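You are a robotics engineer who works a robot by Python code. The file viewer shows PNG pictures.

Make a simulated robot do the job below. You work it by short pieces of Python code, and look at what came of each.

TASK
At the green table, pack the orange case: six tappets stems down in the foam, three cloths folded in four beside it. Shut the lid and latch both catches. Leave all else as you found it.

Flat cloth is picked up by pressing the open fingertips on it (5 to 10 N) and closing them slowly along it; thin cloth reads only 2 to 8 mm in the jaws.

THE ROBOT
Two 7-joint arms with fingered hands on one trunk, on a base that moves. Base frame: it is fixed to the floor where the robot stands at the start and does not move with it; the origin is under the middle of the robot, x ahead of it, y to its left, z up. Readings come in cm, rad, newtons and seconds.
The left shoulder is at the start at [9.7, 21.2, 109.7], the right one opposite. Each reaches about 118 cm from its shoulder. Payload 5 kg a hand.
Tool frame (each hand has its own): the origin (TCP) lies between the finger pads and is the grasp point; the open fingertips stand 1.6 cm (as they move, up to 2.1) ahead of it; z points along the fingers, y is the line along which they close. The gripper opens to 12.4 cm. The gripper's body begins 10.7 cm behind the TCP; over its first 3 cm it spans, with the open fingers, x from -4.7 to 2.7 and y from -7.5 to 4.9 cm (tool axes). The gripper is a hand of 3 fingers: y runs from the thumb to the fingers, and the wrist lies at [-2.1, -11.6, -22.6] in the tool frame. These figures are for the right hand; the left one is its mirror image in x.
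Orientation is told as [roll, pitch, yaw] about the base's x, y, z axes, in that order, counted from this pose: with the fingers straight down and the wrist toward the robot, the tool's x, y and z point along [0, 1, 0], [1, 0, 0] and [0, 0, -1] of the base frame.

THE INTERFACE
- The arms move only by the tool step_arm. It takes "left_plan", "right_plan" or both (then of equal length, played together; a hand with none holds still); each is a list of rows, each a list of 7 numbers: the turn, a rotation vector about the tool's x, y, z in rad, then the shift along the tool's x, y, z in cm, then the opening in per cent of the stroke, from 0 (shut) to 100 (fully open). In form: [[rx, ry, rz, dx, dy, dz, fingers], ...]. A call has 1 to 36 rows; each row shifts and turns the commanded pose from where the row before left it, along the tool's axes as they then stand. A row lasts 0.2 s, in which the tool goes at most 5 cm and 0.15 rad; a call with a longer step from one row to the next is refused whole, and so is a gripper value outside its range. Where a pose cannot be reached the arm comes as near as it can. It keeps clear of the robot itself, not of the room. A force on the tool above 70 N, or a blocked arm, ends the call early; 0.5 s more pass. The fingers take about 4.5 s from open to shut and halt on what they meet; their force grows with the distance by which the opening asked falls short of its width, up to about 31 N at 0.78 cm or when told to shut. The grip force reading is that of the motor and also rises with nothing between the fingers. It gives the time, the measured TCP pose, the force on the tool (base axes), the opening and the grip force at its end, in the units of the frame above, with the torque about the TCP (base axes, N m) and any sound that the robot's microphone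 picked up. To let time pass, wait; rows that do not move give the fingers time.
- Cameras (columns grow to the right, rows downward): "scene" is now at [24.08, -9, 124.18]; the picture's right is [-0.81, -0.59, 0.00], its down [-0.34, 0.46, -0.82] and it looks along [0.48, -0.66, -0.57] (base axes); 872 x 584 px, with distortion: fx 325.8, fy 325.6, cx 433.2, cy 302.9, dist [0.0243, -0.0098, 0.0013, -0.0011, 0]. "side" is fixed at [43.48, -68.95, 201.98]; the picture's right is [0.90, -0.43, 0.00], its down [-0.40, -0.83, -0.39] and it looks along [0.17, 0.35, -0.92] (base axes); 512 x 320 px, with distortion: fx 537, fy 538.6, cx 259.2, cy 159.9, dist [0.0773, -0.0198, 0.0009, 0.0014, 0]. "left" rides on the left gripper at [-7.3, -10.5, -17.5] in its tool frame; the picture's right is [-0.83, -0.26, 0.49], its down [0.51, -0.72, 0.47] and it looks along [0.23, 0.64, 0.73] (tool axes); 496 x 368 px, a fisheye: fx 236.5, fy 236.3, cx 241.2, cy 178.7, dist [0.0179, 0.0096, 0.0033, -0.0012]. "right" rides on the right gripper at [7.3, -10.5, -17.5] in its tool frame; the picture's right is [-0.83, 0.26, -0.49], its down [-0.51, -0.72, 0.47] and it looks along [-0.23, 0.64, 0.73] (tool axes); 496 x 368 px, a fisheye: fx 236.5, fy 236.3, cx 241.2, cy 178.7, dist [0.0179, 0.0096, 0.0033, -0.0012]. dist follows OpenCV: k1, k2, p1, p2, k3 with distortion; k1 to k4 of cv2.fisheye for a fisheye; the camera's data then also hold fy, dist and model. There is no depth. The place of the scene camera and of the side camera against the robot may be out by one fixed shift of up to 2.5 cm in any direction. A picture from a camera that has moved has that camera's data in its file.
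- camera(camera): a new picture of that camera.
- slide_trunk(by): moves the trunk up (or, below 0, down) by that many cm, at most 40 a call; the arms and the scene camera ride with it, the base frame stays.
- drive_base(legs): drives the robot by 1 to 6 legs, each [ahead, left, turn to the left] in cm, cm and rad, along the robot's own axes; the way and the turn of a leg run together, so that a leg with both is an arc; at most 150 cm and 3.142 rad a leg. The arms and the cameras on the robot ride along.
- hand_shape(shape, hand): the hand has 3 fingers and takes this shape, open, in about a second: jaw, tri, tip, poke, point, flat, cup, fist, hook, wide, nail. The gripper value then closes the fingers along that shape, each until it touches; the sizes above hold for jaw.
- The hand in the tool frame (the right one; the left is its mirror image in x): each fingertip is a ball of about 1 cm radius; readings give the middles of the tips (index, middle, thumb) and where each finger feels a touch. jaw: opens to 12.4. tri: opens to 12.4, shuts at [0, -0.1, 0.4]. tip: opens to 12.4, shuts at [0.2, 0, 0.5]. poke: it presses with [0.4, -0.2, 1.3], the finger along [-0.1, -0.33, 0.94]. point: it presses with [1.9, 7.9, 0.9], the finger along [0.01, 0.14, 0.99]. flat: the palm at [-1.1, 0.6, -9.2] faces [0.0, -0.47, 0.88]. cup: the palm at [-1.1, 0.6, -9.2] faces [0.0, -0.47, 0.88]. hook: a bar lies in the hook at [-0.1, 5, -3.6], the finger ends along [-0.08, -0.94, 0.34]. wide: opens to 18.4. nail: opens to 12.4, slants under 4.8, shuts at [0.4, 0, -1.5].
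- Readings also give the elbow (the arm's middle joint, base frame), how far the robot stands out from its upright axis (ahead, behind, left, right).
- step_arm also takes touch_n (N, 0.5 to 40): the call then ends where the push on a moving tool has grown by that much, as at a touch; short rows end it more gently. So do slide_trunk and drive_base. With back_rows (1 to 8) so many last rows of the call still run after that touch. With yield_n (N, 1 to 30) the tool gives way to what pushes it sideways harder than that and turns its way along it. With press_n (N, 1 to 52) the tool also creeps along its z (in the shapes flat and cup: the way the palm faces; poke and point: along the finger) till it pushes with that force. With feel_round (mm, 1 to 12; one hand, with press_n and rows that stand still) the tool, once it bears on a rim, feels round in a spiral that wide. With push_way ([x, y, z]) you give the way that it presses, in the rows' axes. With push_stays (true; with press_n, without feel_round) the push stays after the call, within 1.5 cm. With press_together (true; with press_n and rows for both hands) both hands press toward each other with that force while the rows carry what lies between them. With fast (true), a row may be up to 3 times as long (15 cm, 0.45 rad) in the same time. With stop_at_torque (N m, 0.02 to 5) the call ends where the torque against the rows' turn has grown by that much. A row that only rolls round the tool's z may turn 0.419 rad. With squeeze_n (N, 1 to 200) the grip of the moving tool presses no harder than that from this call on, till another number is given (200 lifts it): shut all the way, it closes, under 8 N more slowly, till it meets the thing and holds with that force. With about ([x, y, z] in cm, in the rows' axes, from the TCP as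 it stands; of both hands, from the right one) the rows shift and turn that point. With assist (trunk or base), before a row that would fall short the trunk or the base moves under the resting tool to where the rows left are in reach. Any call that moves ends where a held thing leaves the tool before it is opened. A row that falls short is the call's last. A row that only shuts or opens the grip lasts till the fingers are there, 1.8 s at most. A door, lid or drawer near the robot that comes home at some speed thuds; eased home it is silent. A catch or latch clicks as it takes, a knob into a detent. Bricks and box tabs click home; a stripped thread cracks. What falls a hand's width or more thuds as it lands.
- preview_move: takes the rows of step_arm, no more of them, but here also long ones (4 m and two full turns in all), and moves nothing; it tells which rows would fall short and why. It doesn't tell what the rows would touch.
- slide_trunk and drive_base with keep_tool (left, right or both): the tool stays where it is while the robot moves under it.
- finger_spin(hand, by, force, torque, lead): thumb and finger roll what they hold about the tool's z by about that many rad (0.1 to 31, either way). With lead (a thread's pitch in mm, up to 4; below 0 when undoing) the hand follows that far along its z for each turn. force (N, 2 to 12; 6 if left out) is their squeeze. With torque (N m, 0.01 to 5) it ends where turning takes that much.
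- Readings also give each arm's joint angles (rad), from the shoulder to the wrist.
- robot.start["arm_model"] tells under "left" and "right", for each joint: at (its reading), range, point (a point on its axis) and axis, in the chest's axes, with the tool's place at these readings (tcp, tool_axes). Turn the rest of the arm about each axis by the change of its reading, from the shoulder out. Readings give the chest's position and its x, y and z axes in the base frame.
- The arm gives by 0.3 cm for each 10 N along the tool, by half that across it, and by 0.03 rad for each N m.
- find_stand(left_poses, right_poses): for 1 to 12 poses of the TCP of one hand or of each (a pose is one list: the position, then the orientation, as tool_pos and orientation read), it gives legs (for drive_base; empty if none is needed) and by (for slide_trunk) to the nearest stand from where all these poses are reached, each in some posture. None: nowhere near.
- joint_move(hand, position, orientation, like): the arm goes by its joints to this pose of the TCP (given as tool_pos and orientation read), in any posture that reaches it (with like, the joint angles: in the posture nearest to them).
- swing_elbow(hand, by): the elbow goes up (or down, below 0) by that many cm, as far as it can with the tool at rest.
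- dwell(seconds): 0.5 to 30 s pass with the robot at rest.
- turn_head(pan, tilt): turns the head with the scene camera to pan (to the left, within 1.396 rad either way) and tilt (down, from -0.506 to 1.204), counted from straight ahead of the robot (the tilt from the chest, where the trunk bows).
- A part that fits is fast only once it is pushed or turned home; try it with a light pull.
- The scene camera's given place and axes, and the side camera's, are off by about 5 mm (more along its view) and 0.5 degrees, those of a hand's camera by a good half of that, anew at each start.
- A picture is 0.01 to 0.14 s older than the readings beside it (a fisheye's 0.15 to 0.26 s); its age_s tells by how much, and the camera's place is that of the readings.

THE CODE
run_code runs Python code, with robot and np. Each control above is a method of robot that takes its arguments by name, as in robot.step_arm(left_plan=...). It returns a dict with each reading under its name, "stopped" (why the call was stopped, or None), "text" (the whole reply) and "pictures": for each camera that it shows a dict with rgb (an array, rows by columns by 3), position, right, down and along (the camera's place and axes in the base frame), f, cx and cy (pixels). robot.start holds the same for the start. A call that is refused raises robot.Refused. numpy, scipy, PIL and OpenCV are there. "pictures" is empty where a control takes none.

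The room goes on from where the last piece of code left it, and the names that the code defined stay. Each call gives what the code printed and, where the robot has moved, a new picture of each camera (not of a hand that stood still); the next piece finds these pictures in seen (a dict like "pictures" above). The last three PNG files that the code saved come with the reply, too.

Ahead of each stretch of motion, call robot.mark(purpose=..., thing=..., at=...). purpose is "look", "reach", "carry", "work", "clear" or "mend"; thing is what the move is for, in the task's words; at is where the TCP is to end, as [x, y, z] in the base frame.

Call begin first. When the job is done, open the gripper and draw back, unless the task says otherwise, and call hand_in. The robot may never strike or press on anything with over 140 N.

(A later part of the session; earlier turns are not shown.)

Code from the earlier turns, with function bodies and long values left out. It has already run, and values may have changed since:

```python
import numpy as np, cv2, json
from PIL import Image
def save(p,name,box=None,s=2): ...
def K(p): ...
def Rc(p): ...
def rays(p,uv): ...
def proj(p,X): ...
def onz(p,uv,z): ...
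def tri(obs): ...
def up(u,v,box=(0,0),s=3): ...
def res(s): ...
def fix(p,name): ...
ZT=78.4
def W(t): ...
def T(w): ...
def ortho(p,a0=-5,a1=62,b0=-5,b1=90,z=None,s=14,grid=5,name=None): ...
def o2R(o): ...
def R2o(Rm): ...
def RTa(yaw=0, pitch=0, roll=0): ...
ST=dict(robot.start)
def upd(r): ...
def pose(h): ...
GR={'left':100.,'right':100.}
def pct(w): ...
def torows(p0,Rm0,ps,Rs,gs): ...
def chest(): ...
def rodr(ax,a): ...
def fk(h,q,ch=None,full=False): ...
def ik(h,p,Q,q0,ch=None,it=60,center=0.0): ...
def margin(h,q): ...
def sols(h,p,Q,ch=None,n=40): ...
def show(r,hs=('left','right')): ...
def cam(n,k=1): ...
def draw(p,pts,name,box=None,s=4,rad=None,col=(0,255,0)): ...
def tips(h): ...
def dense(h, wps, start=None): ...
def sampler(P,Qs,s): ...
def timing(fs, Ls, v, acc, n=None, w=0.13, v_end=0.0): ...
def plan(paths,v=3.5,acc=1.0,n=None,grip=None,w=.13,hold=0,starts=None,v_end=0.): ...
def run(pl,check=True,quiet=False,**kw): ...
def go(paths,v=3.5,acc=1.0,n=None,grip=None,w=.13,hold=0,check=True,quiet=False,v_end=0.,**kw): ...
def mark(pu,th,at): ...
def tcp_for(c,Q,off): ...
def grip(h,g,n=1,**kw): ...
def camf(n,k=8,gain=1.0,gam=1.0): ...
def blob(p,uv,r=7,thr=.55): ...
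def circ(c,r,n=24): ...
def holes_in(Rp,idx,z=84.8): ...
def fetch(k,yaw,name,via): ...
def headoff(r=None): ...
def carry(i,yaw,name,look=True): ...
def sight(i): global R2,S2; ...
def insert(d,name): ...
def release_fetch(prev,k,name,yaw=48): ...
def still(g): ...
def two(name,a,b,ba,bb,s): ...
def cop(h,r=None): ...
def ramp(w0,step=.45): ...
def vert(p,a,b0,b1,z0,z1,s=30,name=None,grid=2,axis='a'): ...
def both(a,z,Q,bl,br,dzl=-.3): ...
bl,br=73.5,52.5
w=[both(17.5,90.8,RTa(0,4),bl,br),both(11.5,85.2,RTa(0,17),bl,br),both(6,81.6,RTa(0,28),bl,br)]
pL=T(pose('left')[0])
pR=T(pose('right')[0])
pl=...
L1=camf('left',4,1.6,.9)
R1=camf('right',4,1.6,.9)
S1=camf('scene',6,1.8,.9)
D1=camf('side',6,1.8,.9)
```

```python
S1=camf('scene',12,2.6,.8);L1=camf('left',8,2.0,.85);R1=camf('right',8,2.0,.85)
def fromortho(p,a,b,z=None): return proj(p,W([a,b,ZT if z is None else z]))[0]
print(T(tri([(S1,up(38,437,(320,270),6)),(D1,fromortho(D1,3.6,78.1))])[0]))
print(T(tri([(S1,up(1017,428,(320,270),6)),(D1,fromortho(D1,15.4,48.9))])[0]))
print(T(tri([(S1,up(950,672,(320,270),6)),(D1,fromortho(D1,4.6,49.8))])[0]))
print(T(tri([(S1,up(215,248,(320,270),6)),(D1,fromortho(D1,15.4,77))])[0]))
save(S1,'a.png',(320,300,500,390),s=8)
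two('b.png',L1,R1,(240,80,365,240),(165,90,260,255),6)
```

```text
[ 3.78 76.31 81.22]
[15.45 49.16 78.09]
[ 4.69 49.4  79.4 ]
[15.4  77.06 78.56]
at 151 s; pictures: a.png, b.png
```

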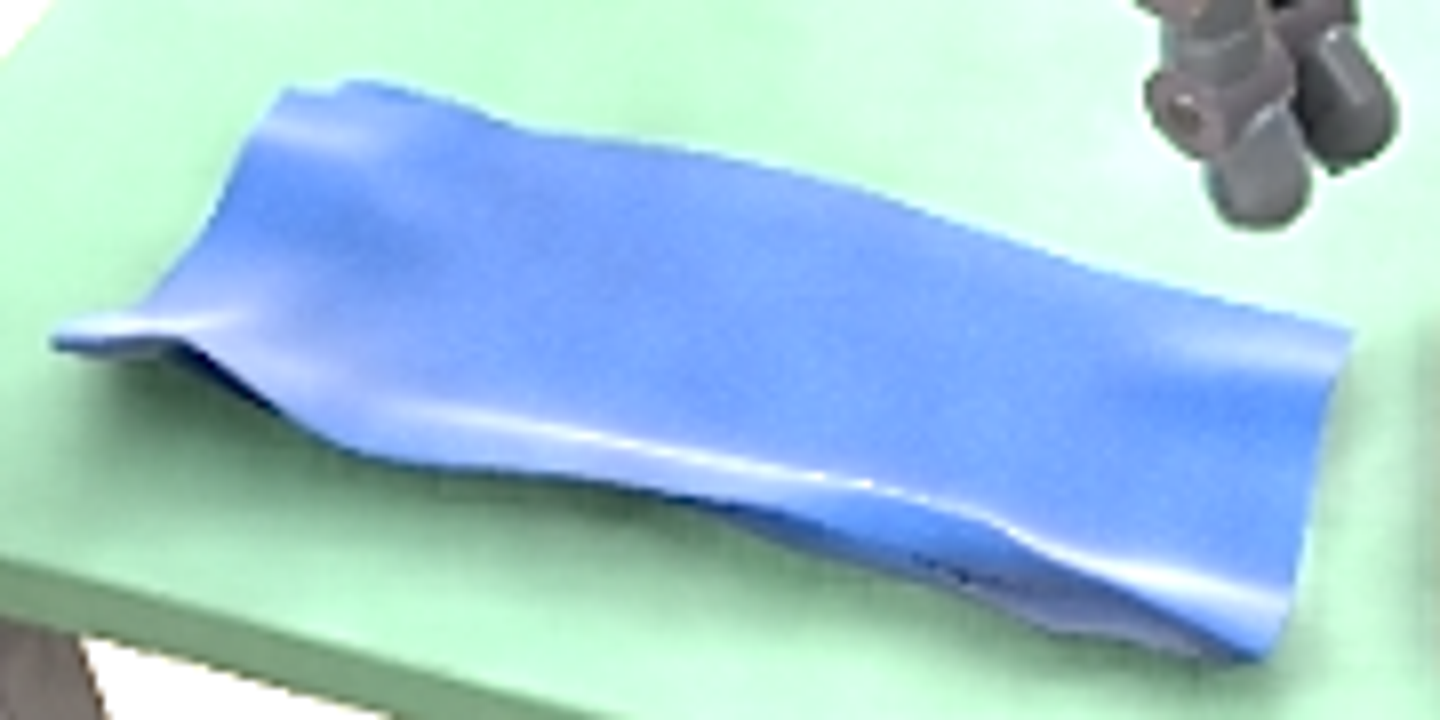

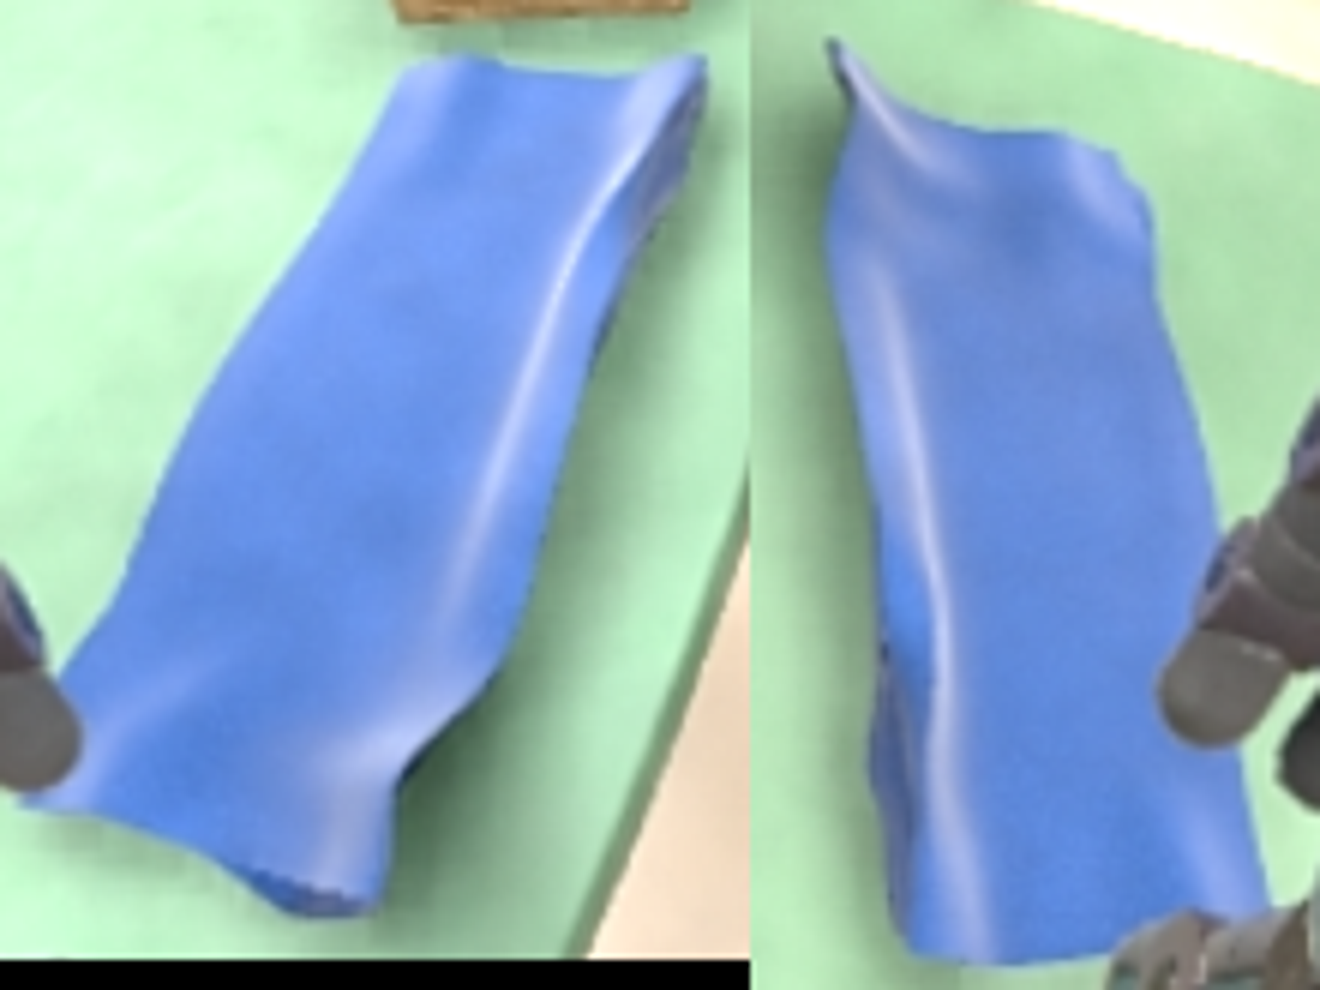

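```python
Q9=RTa(90)
g=np.array([9.8,62.9,81.0])
mark('reach','blue cloth',g-[0,0,1])
r=go({'right':[(g+[-1,-3,6],RTa(85)),(g+[0,0,2],Q9),(g,Q9)]},v=2.5,acc=.5,grip={'right':pct(6.5)})
rows=[[0,0,0,0,0,.5,pct(6.5)]]+[still(pct(6.5))]*5
r=show(robot.step_arm(right_plan=rows,press_n=9),['right']);print(cop('right'),ST['right_fingertips'])
L1=camf('left',4,1.6,.9);S1=camf('scene',6,1.8,.9)
two('a.png',L1,S1,(230,70,380,250),(320,240,520,400),4)
```

```text
rows 14
t 154.1 stopped: None
right T [ 9.81 62.88 81.03] z [ 0.  0. -1.] y [-0.01  1.    0.  ] F [-0.41 -0.06 -0.1 ] open 6.16 grip 0.1 q [ 2.36  0.68 -1.91  1.89  1.63 -0.66 -0.02] elb [  8.22   8.62 115.01]
   right joints allow a turn about the tool's z of : [2.618, -2.618]
t 155.5 stopped: None
right T [ 9.8  62.92 79.71] z [ 0.    0.01 -1.  ] y [-0.01  1.    0.01] F [-1.5 -0.3  8.4] open 6.44 grip 0.1 q [ 2.33  0.69 -1.91  1.88  1.61 -0.64 -0.02] elb [  8.31   8.67 113.91]
   left_mean force : [0.01, -0.1, -0.03]
   right_mean force : [-0.77, 0.1, 5.46]
   right joints allow a turn about the tool's z of : [2.618, -2.618]
(array([-0.17,  3.73]), array([ 1.49, -0.21, -8.41])) [[0.92, 4.16, 0.59], [-1.58, 4.15, 0.49], [0.04, -4.38, 0.31]]
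at 156 s; pictures: scene, right, side, a.png
```

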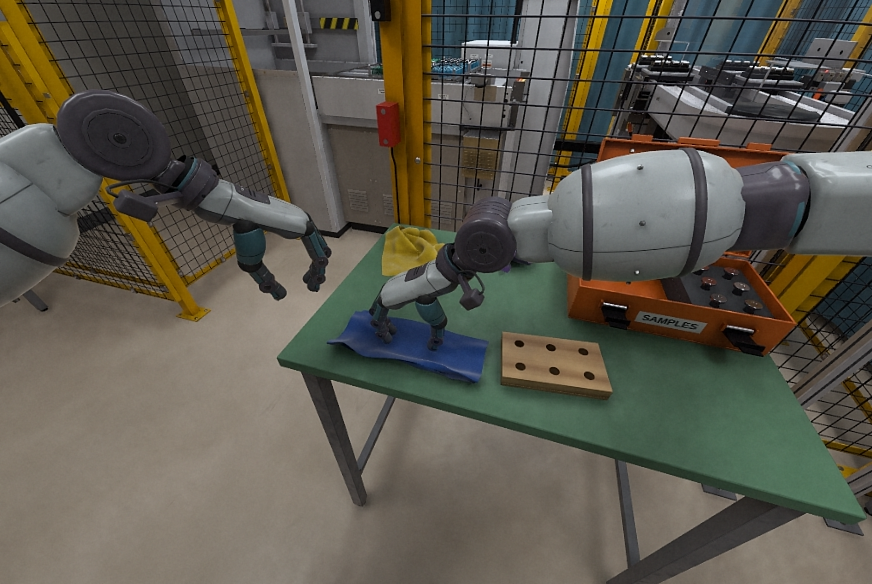

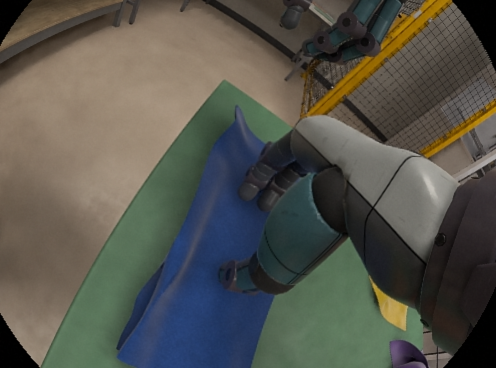

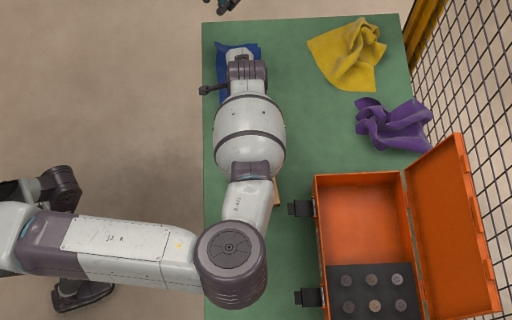

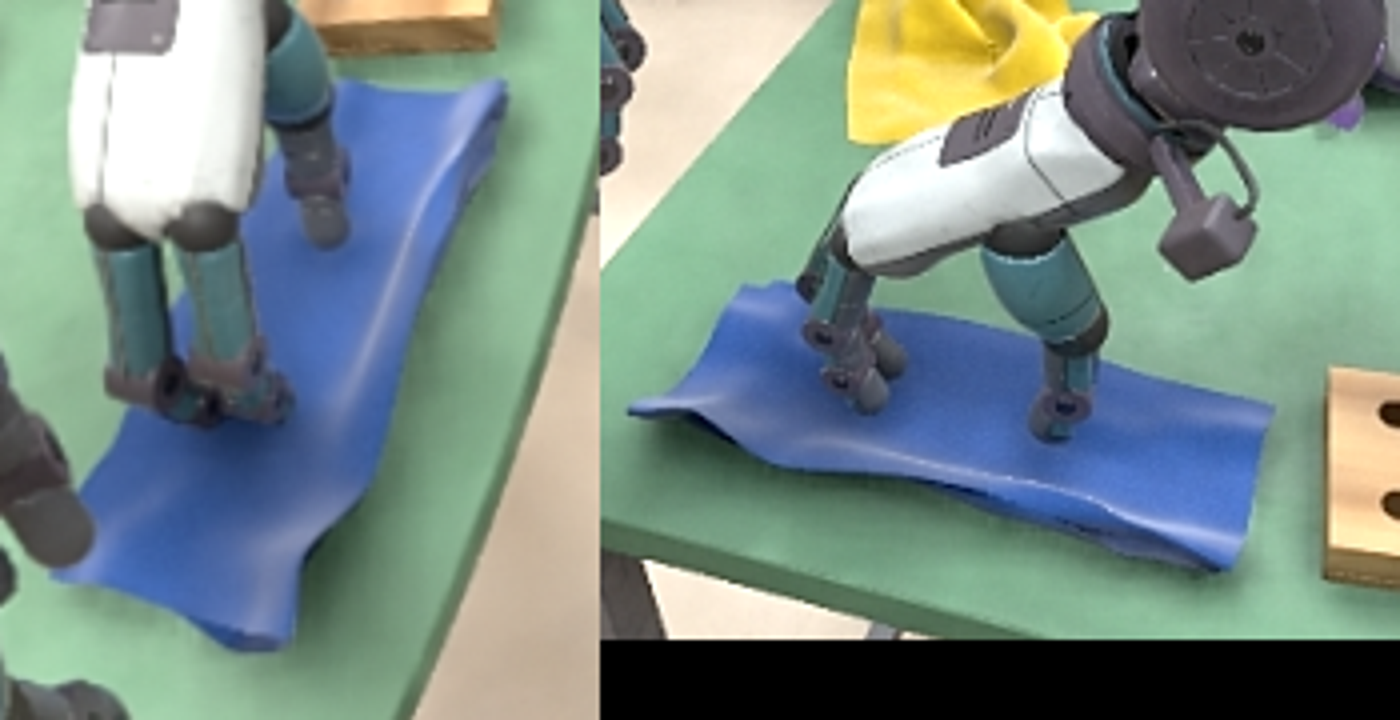

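```python
rows=[[-.028,0,0,0,0,0,pct(6.5)]]+[still(pct(6.5))]*3
r=show(robot.step_arm(right_plan=rows,press_n=9),['right']);c,F=cop('right');print(c,F)
if abs(c[1])<2.5:
    mark('work','blue cloth',g-[0,0,1.3])
    r=show(robot.step_arm(right_plan=[still(pct(w)) for w in ramp(6.5)],press_n=9,squeeze_n=12),['right']);GR['right']=0
    print(cop('right'),ST['right_fingertips'])
L1=camf('left',4,1.6,.9);S1=camf('scene',6,1.8,.9)
two('a.png',L1,S1,(230,70,380,250),(320,240,520,400),4.4)
```

```text
t 157.0 stopped: None
right T [ 9.84 62.83 79.78] z [ 0.01  0.02 -1.  ] y [-0.    1.    0.02] F [-1.23  0.35  7.4 ] open 6.53 grip 0.1 q [ 2.33  0.69 -1.92  1.89  1.59 -0.64  0.  ] elb [  8.2    8.38 113.98]
   left_mean force : [0.16, -0.03, 0.07]
   right_mean force : [-0.84, 0.66, 9.24]
   right_touch : [None, None, [0.5, -4.88, 1.58]]
   right joints allow a turn about the tool's z of : [2.618, -2.618]
[-1.35 -3.46] [ 1.15  0.47 -7.41]
at 157 s; pictures: scene, side, a.png
```

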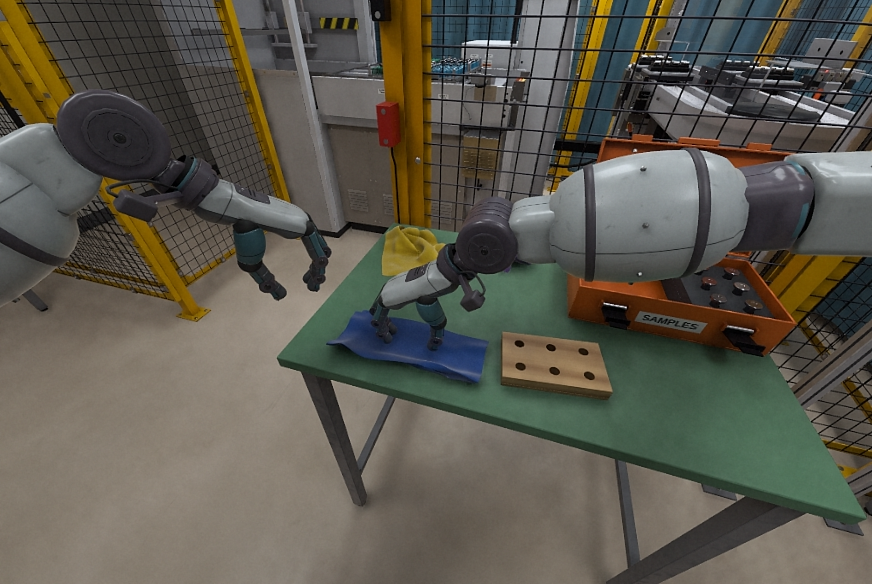

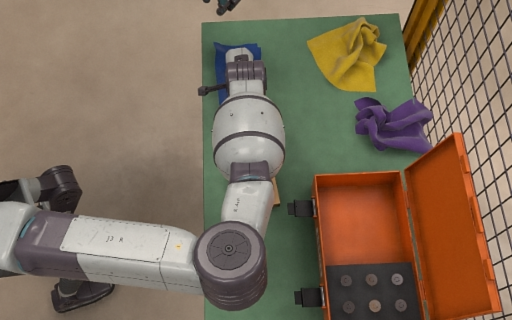

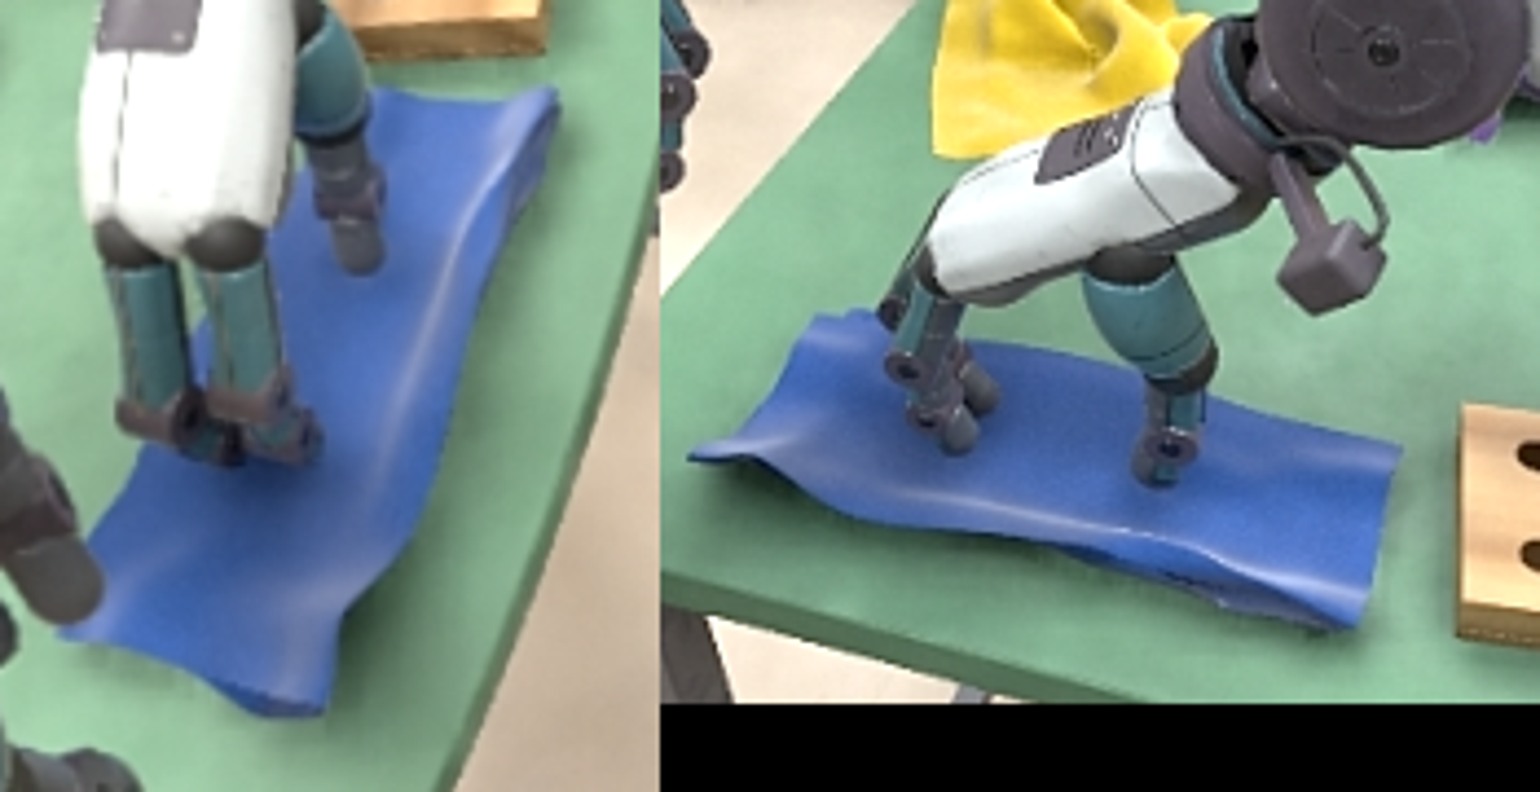

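```python
mark('work','blue cloth',g-[0,0,1.3])
rows=[[.013,0,0,0,0,0,pct(6.5)]]+[still(pct(w)) for w in ramp(6.5)]
r=show(robot.step_arm(right_plan=rows,press_n=10,squeeze_n=12),['right']);GR['right']=0
print(cop('right'),ST['right_fingertips'])
L1=camf('left',4,1.6,.9);S1=camf('scene',6,1.8,.9)
two('a.png',L1,S1,(230,70,380,250),(320,240,520,400),4.4)
```

```text
t 160.6 stopped: None
right T [ 9.83 62.95 79.52] z [ 0.    0.02 -1.  ] y [-0.    1.    0.02] F [-0.68  1.88 11.7 ] open 1.59 grip 11.9 q [ 2.32  0.69 -1.91  1.88  1.59 -0.63 -0.01] elb [  8.21   8.39 113.59]
   left_mean force : [0.03, -0.07, 0.06]
   right_mean force : [-0.06, 1.11, 9.44]
   right joints allow a turn about the tool's z of : [2.618, -2.618]
(array([0.34, 1.22]), array([  0.66,   2.13, -11.66])) [[0.85, 1.22, 0.3], [-1.45, 1.37, 0.32], [0.07, -0.85, 0.08]]
at 161 s; pictures: scene, right, side, a.png
```

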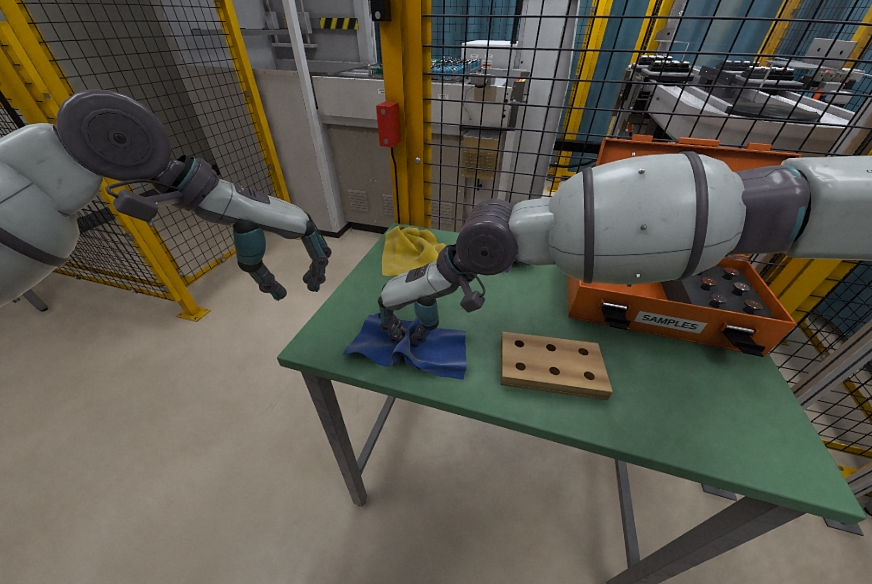

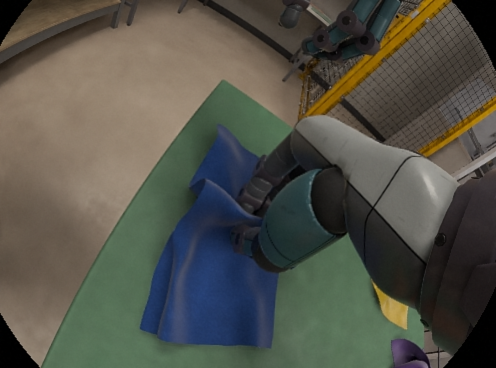

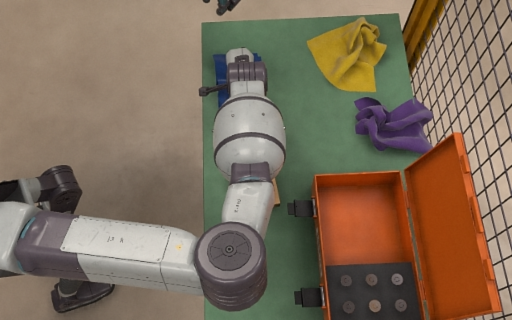

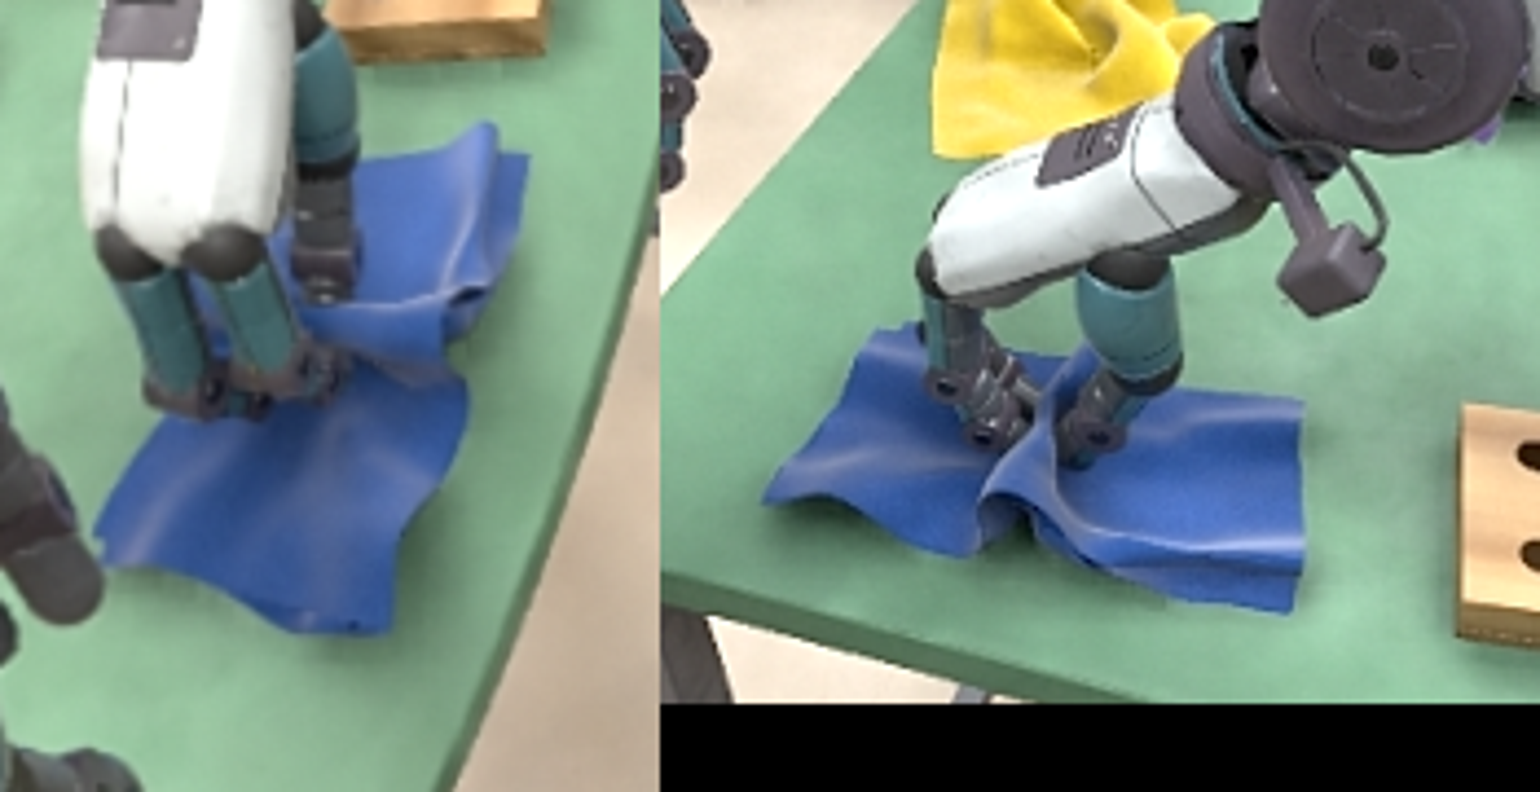

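```python
p=T(pose('right')[0])
mark('carry','blue cloth',[18,52,100])
r=go({'right':[(p+[0,0,5],Q9),(p+[1,-1,13],Q9),([18,52,100],Q9)]},v=2,acc=.35)
print(ST['right_fingertips'])
L1=camf('left',4,1.8,.9);S1=camf('scene',6,2.2,.85);R1=camf('right',4,1.8,.9)
save(S1,'a.png',(400,150,580,340),s=5.5)
two('b.png',L1,R1,(150,0,350,200),(120,150,320,350),3.6)
```

```text
rows 20
t 165.1 stopped: None
right T [17.94 52.03 99.58] z [ 0.01 -0.01 -1.  ] y [-0.    1.   -0.01] F [-0.39  0.16 -0.3 ] open 0.47 grip 12.0 q [ 2.51  0.88 -1.73  1.78  1.98 -1.01 -0.34] elb [  4.27  -0.62 119.5 ]
   right joints allow a turn about the tool's z of : [3.491, -2.618]
[[0.8, 1.08, 0.57], [-1.59, 0.88, 0.34], [0.11, -0.82, 0.21]]
at 166 s; pictures: scene, right, side, a.png, b.png
```

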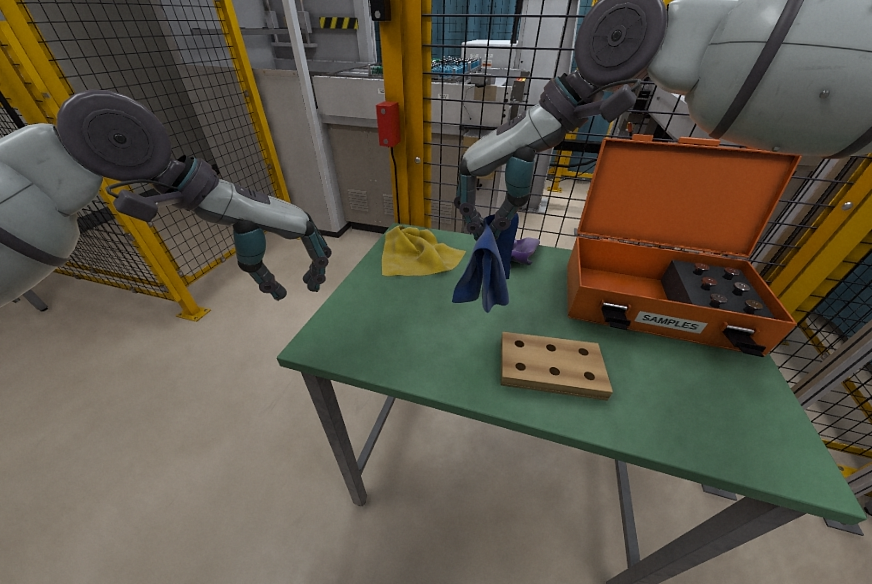

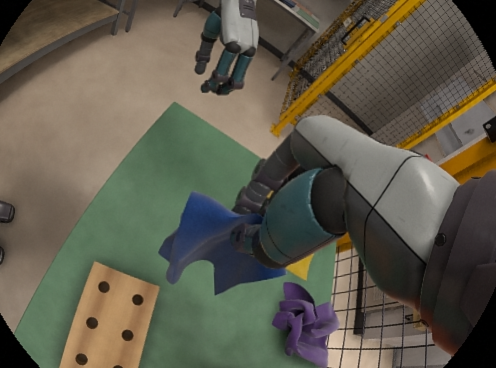

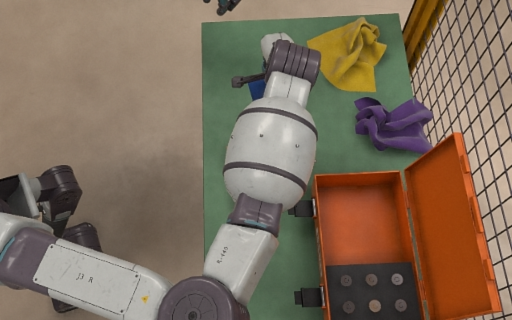

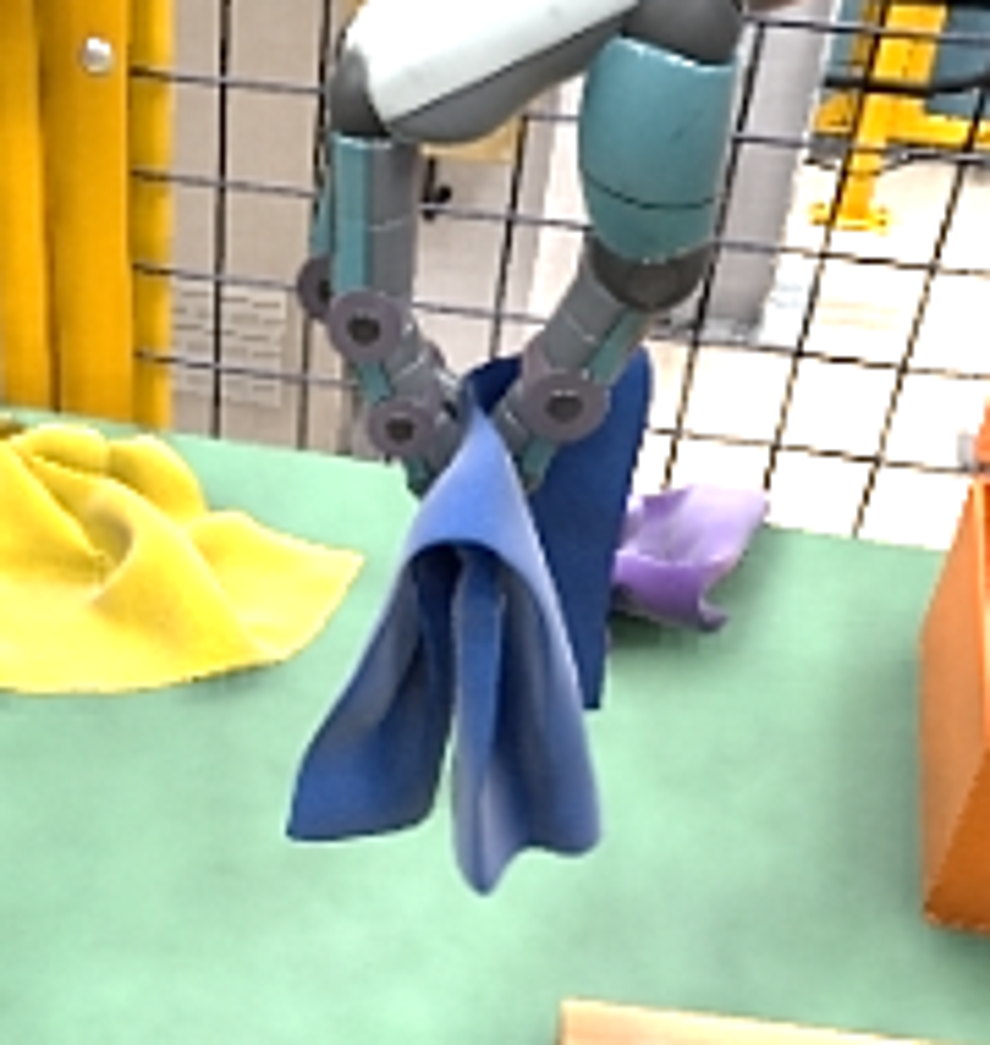

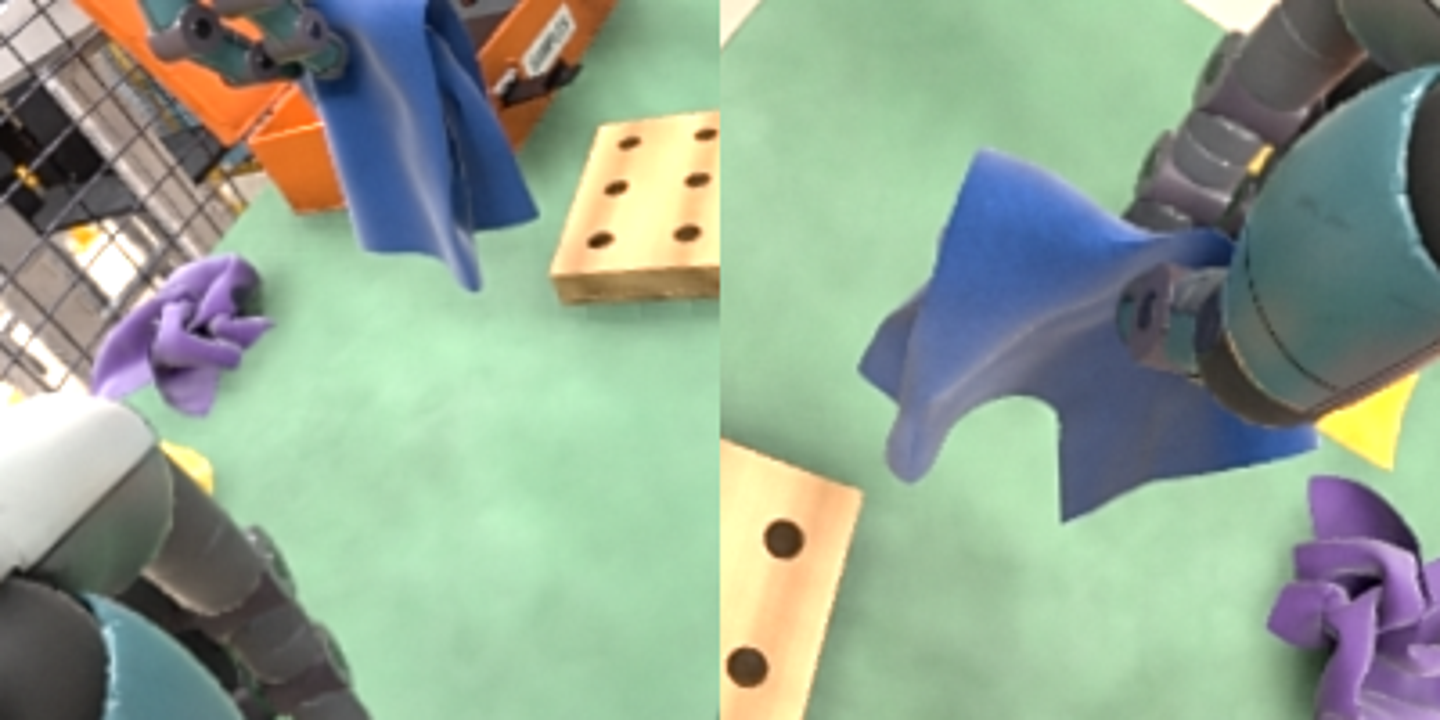

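```python
sb=(400,150);rb=(120,150)
for k,a,b in [('leftbot',(288,835),(860,372)),('rightloop',(590,845),(910,478)),('farbot',(598,708),(1062,520)),('farridge',(640,352),(1315,440)),('nearridge',(440,540),(985,150))]:
    X,e=tri([(S1,up(*a,sb,5.5)),(R1,up(b[0]-720,b[1],rb,3.6))]);print(k,T(X),e)
pR=T(pose('right')[0])
wp=[([30,41,101],RTa(90,0)),([36.3,32,98.5],RTa(90,5)),([36.4,30.3,93],RTa(90,14)),([36.4,26.5,89],RTa(90,28)),([36.4,22.8,86.3],RTa(90,40))]
pl=plan({'right':wp},v=2,acc=.35);print(len(pl['right_plan']),robot.preview_move(**pl)['text'])
def armpath(h,wp):
    q=np.array(ST[h+'_joint angles'])
    for w in wp:
        q,e=ik(h,W(w[0]),w[1],q);p,Q,pts,_=fk(h,q,full=True);print(np.array(w[0]),q,round(e,3),'elb',T(pts[3]),'wrist',T(pts[5]))
armpath('right',wp)
```

```text
leftbot [13.27 53.17 87.2 ] [array([17.8,  7.3]), array([ 11.3, -21.6])]
rightloop [16.31 47.22 87.37] [array([0.6, 0.3]), array([ 0.5, -0.7])]
farbot [21.52 47.8  88.91] [array([0.7, 0.3]), array([ 0.6, -0.9])]
farridge [ 22.   48.8 101.3] [array([-1.2, -1.2]), array([-2.1,  2.4])]
nearridge [12.32 52.55 99.79] [array([-0.5, -0.5]), array([-0.8,  0.9])]
28 every row is in reach
right fingertips at the last pose, as now bent (base frame): [[79.7, -45.1, 86.4], [81.8, -46.3, 86.5], [79.7, -46.9, 85.4]]
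[ 30  41 101] [ 2.47  0.95 -1.69  1.49  2.12 -1.18 -0.7 ] 0.0 elb [  3.15  -3.58 117.67] wrist [ 32.13  29.41 123.55]
[36.3 32.  98.5] [ 2.38  1.02 -1.65  1.31  2.23 -1.23 -0.96] 0.0 elb [  2.04  -6.24 114.78] wrist [ 38.43  18.49 119.96]
[36.4 30.3 93. ] [ 2.24  1.1  -1.59  1.32  2.37 -1.12 -1.13] 0.001 elb [  0.45  -9.03 110.9 ] wrist [ 38.52  13.6  112.08]
[36.4 26.5 89. ] [ 2.05  1.17 -1.5   1.27  2.65 -1.09 -1.42] 0.0 elb [ -1.96 -11.96 106.87] wrist [ 38.53   5.68 103.48]
[36.4 22.8 86.3] [ 1.78  1.19 -1.27  1.18  2.84 -1.18 -1.62] 0.001 elb [ -3.53 -13.   102.36] wrist [38.53 -0.57 96.13]
at 166 s; pictures: scene, side
```

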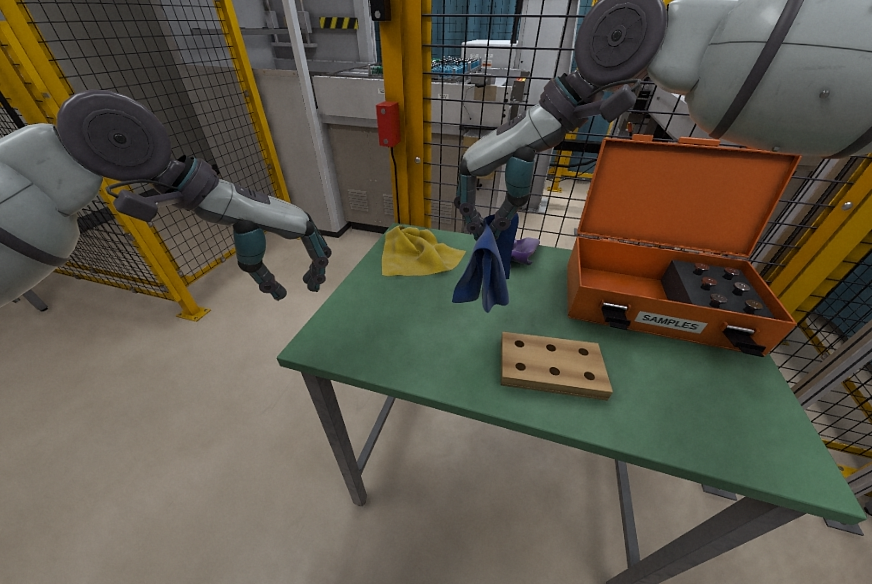

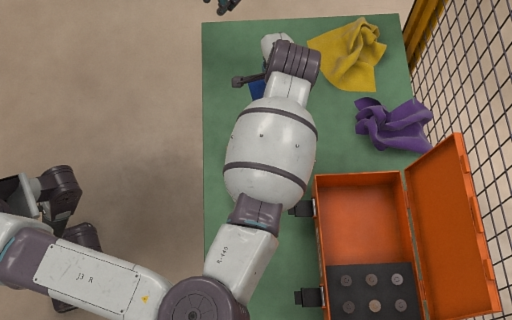

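```python
wp=[([30,42,101],RTa(92,20)),([36.8,30.5,99.5],RTa(95,42))]
wp2=[([36.8,29.5,91],RTa(95,42)),([36.8,26,88],RTa(95,42)),([36.8,22.3,86.3],RTa(95,40))]
armpath('right',wp+wp2)
pl=plan({'right':wp+wp2},v=2.5,acc=.4);print(len(pl['right_plan']),robot.preview_move(**pl)['text'])
if 'every row' in robot.preview_move(**pl)['text']:
    mark('carry','blue cloth',wp2[-1][0])
    r=go({'right':wp},v=2.5,acc=.35)
    S1=camf('scene',6,2.2,.85);R1=camf('right',4,1.5,.9);L1=camf('left',4,1.8,.9)
    vert(S1,36,10,42,78,106,s=32,name='a.png')
    two('b.png',L1,R1,(150,0,350,200),(100,150,300,350),3.6)
```

```text
[ 30  42 101] [ 2.3   1.06 -1.55  1.52  2.36 -0.99 -0.93] 0.0 elb [  1.49  -7.4  112.73] wrist [ 32.78  23.48 118.24]
[36.8 30.5 99.5] [ 2.04  1.11 -1.36  1.19  2.83 -1.21 -1.45] 0.001 elb [ -0.04  -9.57 106.8 ] wrist [ 40.98   7.07 108.52]
[36.8 29.5 91. ] [ 1.89  1.1  -1.32  1.16  2.84 -1.21 -1.57] 0.001 elb [ -0.38  -9.44 103.31] wrist [ 40.99   6.08 100.01]
[36.8 26.  88. ] [ 1.82  1.11 -1.27  1.11  2.84 -1.27 -1.62] 0.001 elb [ -1.16 -10.13 101.98] wrist [40.99  2.58 97.01]
[36.8 22.3 86.3] [ 1.81  1.13 -1.28  1.07  2.83 -1.32 -1.64] 0.0 elb [ -1.77 -10.9  102.03] wrist [40.96 -0.8  96.13]
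25 every row is in reach
right fingertips at the last pose, as now bent (base frame): [[79.8, -45.7, 86.5], [82.0, -46.7, 86.5], [79.9, -47.5, 85.5]]
rows 19
t 169.8 stopped: None
right T [36.72 30.47 99.37] z [-0.06  0.67 -0.74] y [-0.06  0.74  0.67] F [-0.3  0.2  0.2] open 0.45 grip 11.5 q [ 1.82  1.07 -1.    1.19  2.63 -1.25 -1.33] elb [ -0.02  -8.77 102.3 ]
   right joints allow a turn about the tool's z of : [4.189, -1.571]
at 170 s; pictures: scene, right, side, a.png, b.png
```

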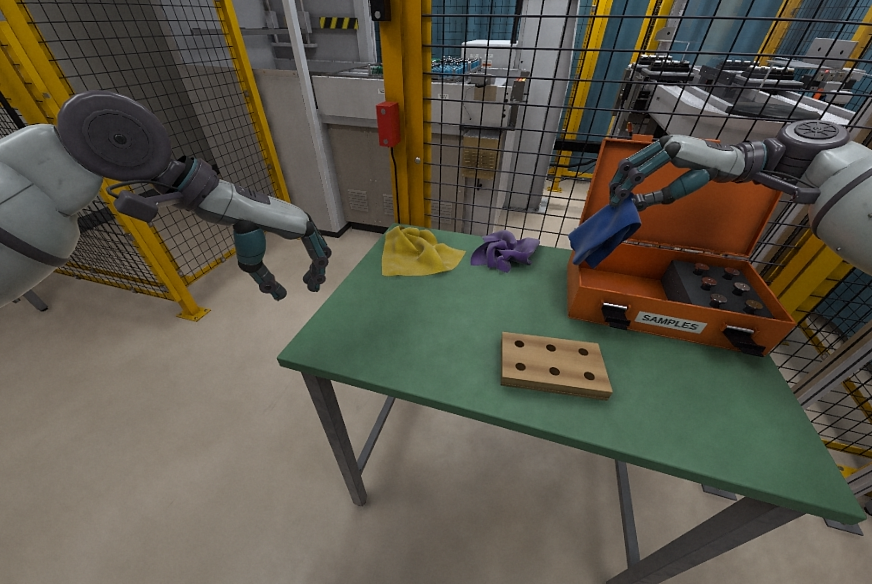

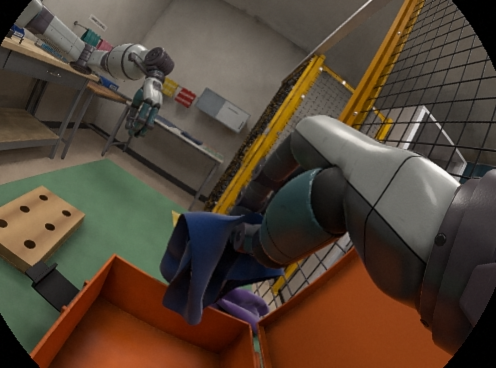

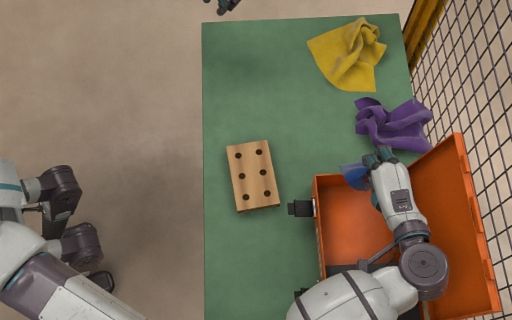

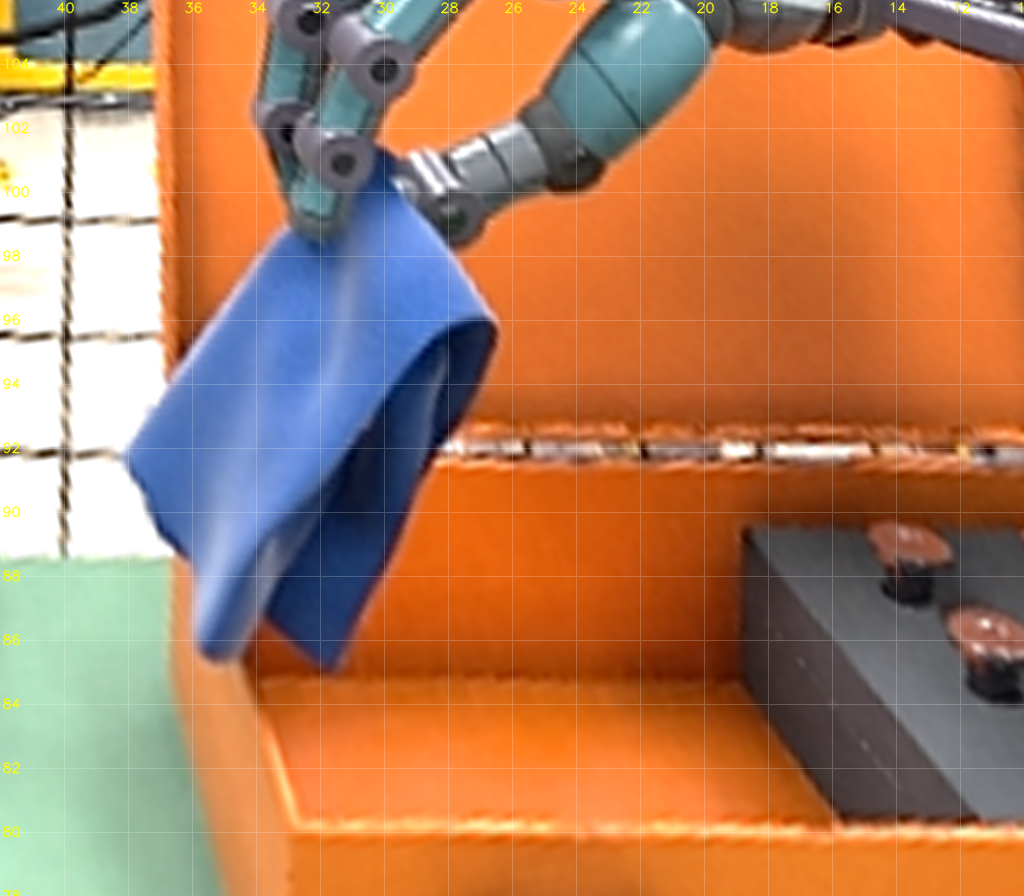

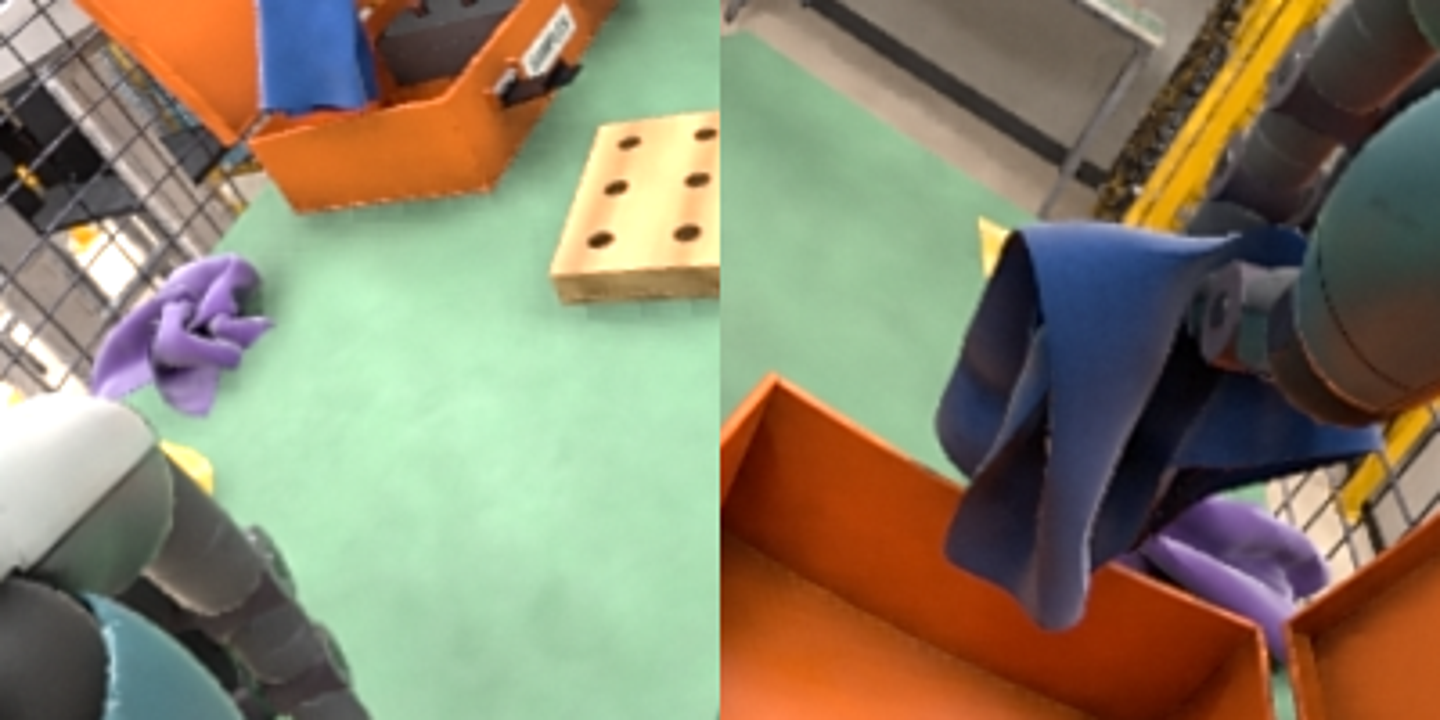

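```python
r=go({'right':[([36.8,26.2,96.5],RTa(95,42)),([36.8,24.8,90.5],RTa(95,42))]},v=1.8,acc=.4,v_end=.5)
r=go({'right':[([36.8,23.4,88],RTa(95,42)),([36.8,21.3,86.2],RTa(95,42))]},v=.5,acc=.4,touch_n=5)
S1=camf('scene',6,2.2,.85);R1=camf('right',4,1.8,.9);D1=camf('side',4,1.5,.9)
vert(S1,36,8,42,78,100,s=32,name='a.png')
two('b.png',D1,R1,(290,140,490,320),(100,150,300,350),3.6)
```

```text
rows 10
t 172.7 stopped: None
right T [36.91 24.8  90.48] z [-0.06  0.67 -0.74] y [-0.07  0.74  0.67] F [-0.34  0.29  0.1 ] open 0.45 grip 12.5 q [ 1.57  1.04 -0.74  1.1   2.54 -1.37 -1.44] elb [-1.78 -8.96 96.4 ]
   right joints allow a turn about the tool's z of : [4.363, -1.571]
rows 13
t 175.8 stopped: None
right T [36.78 21.27 86.21] z [-0.06  0.66 -0.75] y [-0.06  0.74  0.67] F [-0.17  0.15  0.2 ] open 0.45 grip 11.9 q [ 1.48  1.04 -0.67  1.05  2.51 -1.43 -1.49] elb [-2.8  -9.38 94.81]
   right joints allow a turn about the tool's z of : [4.363, -0.873]
at 176 s; pictures: scene, right, side, a.png, b.png
```

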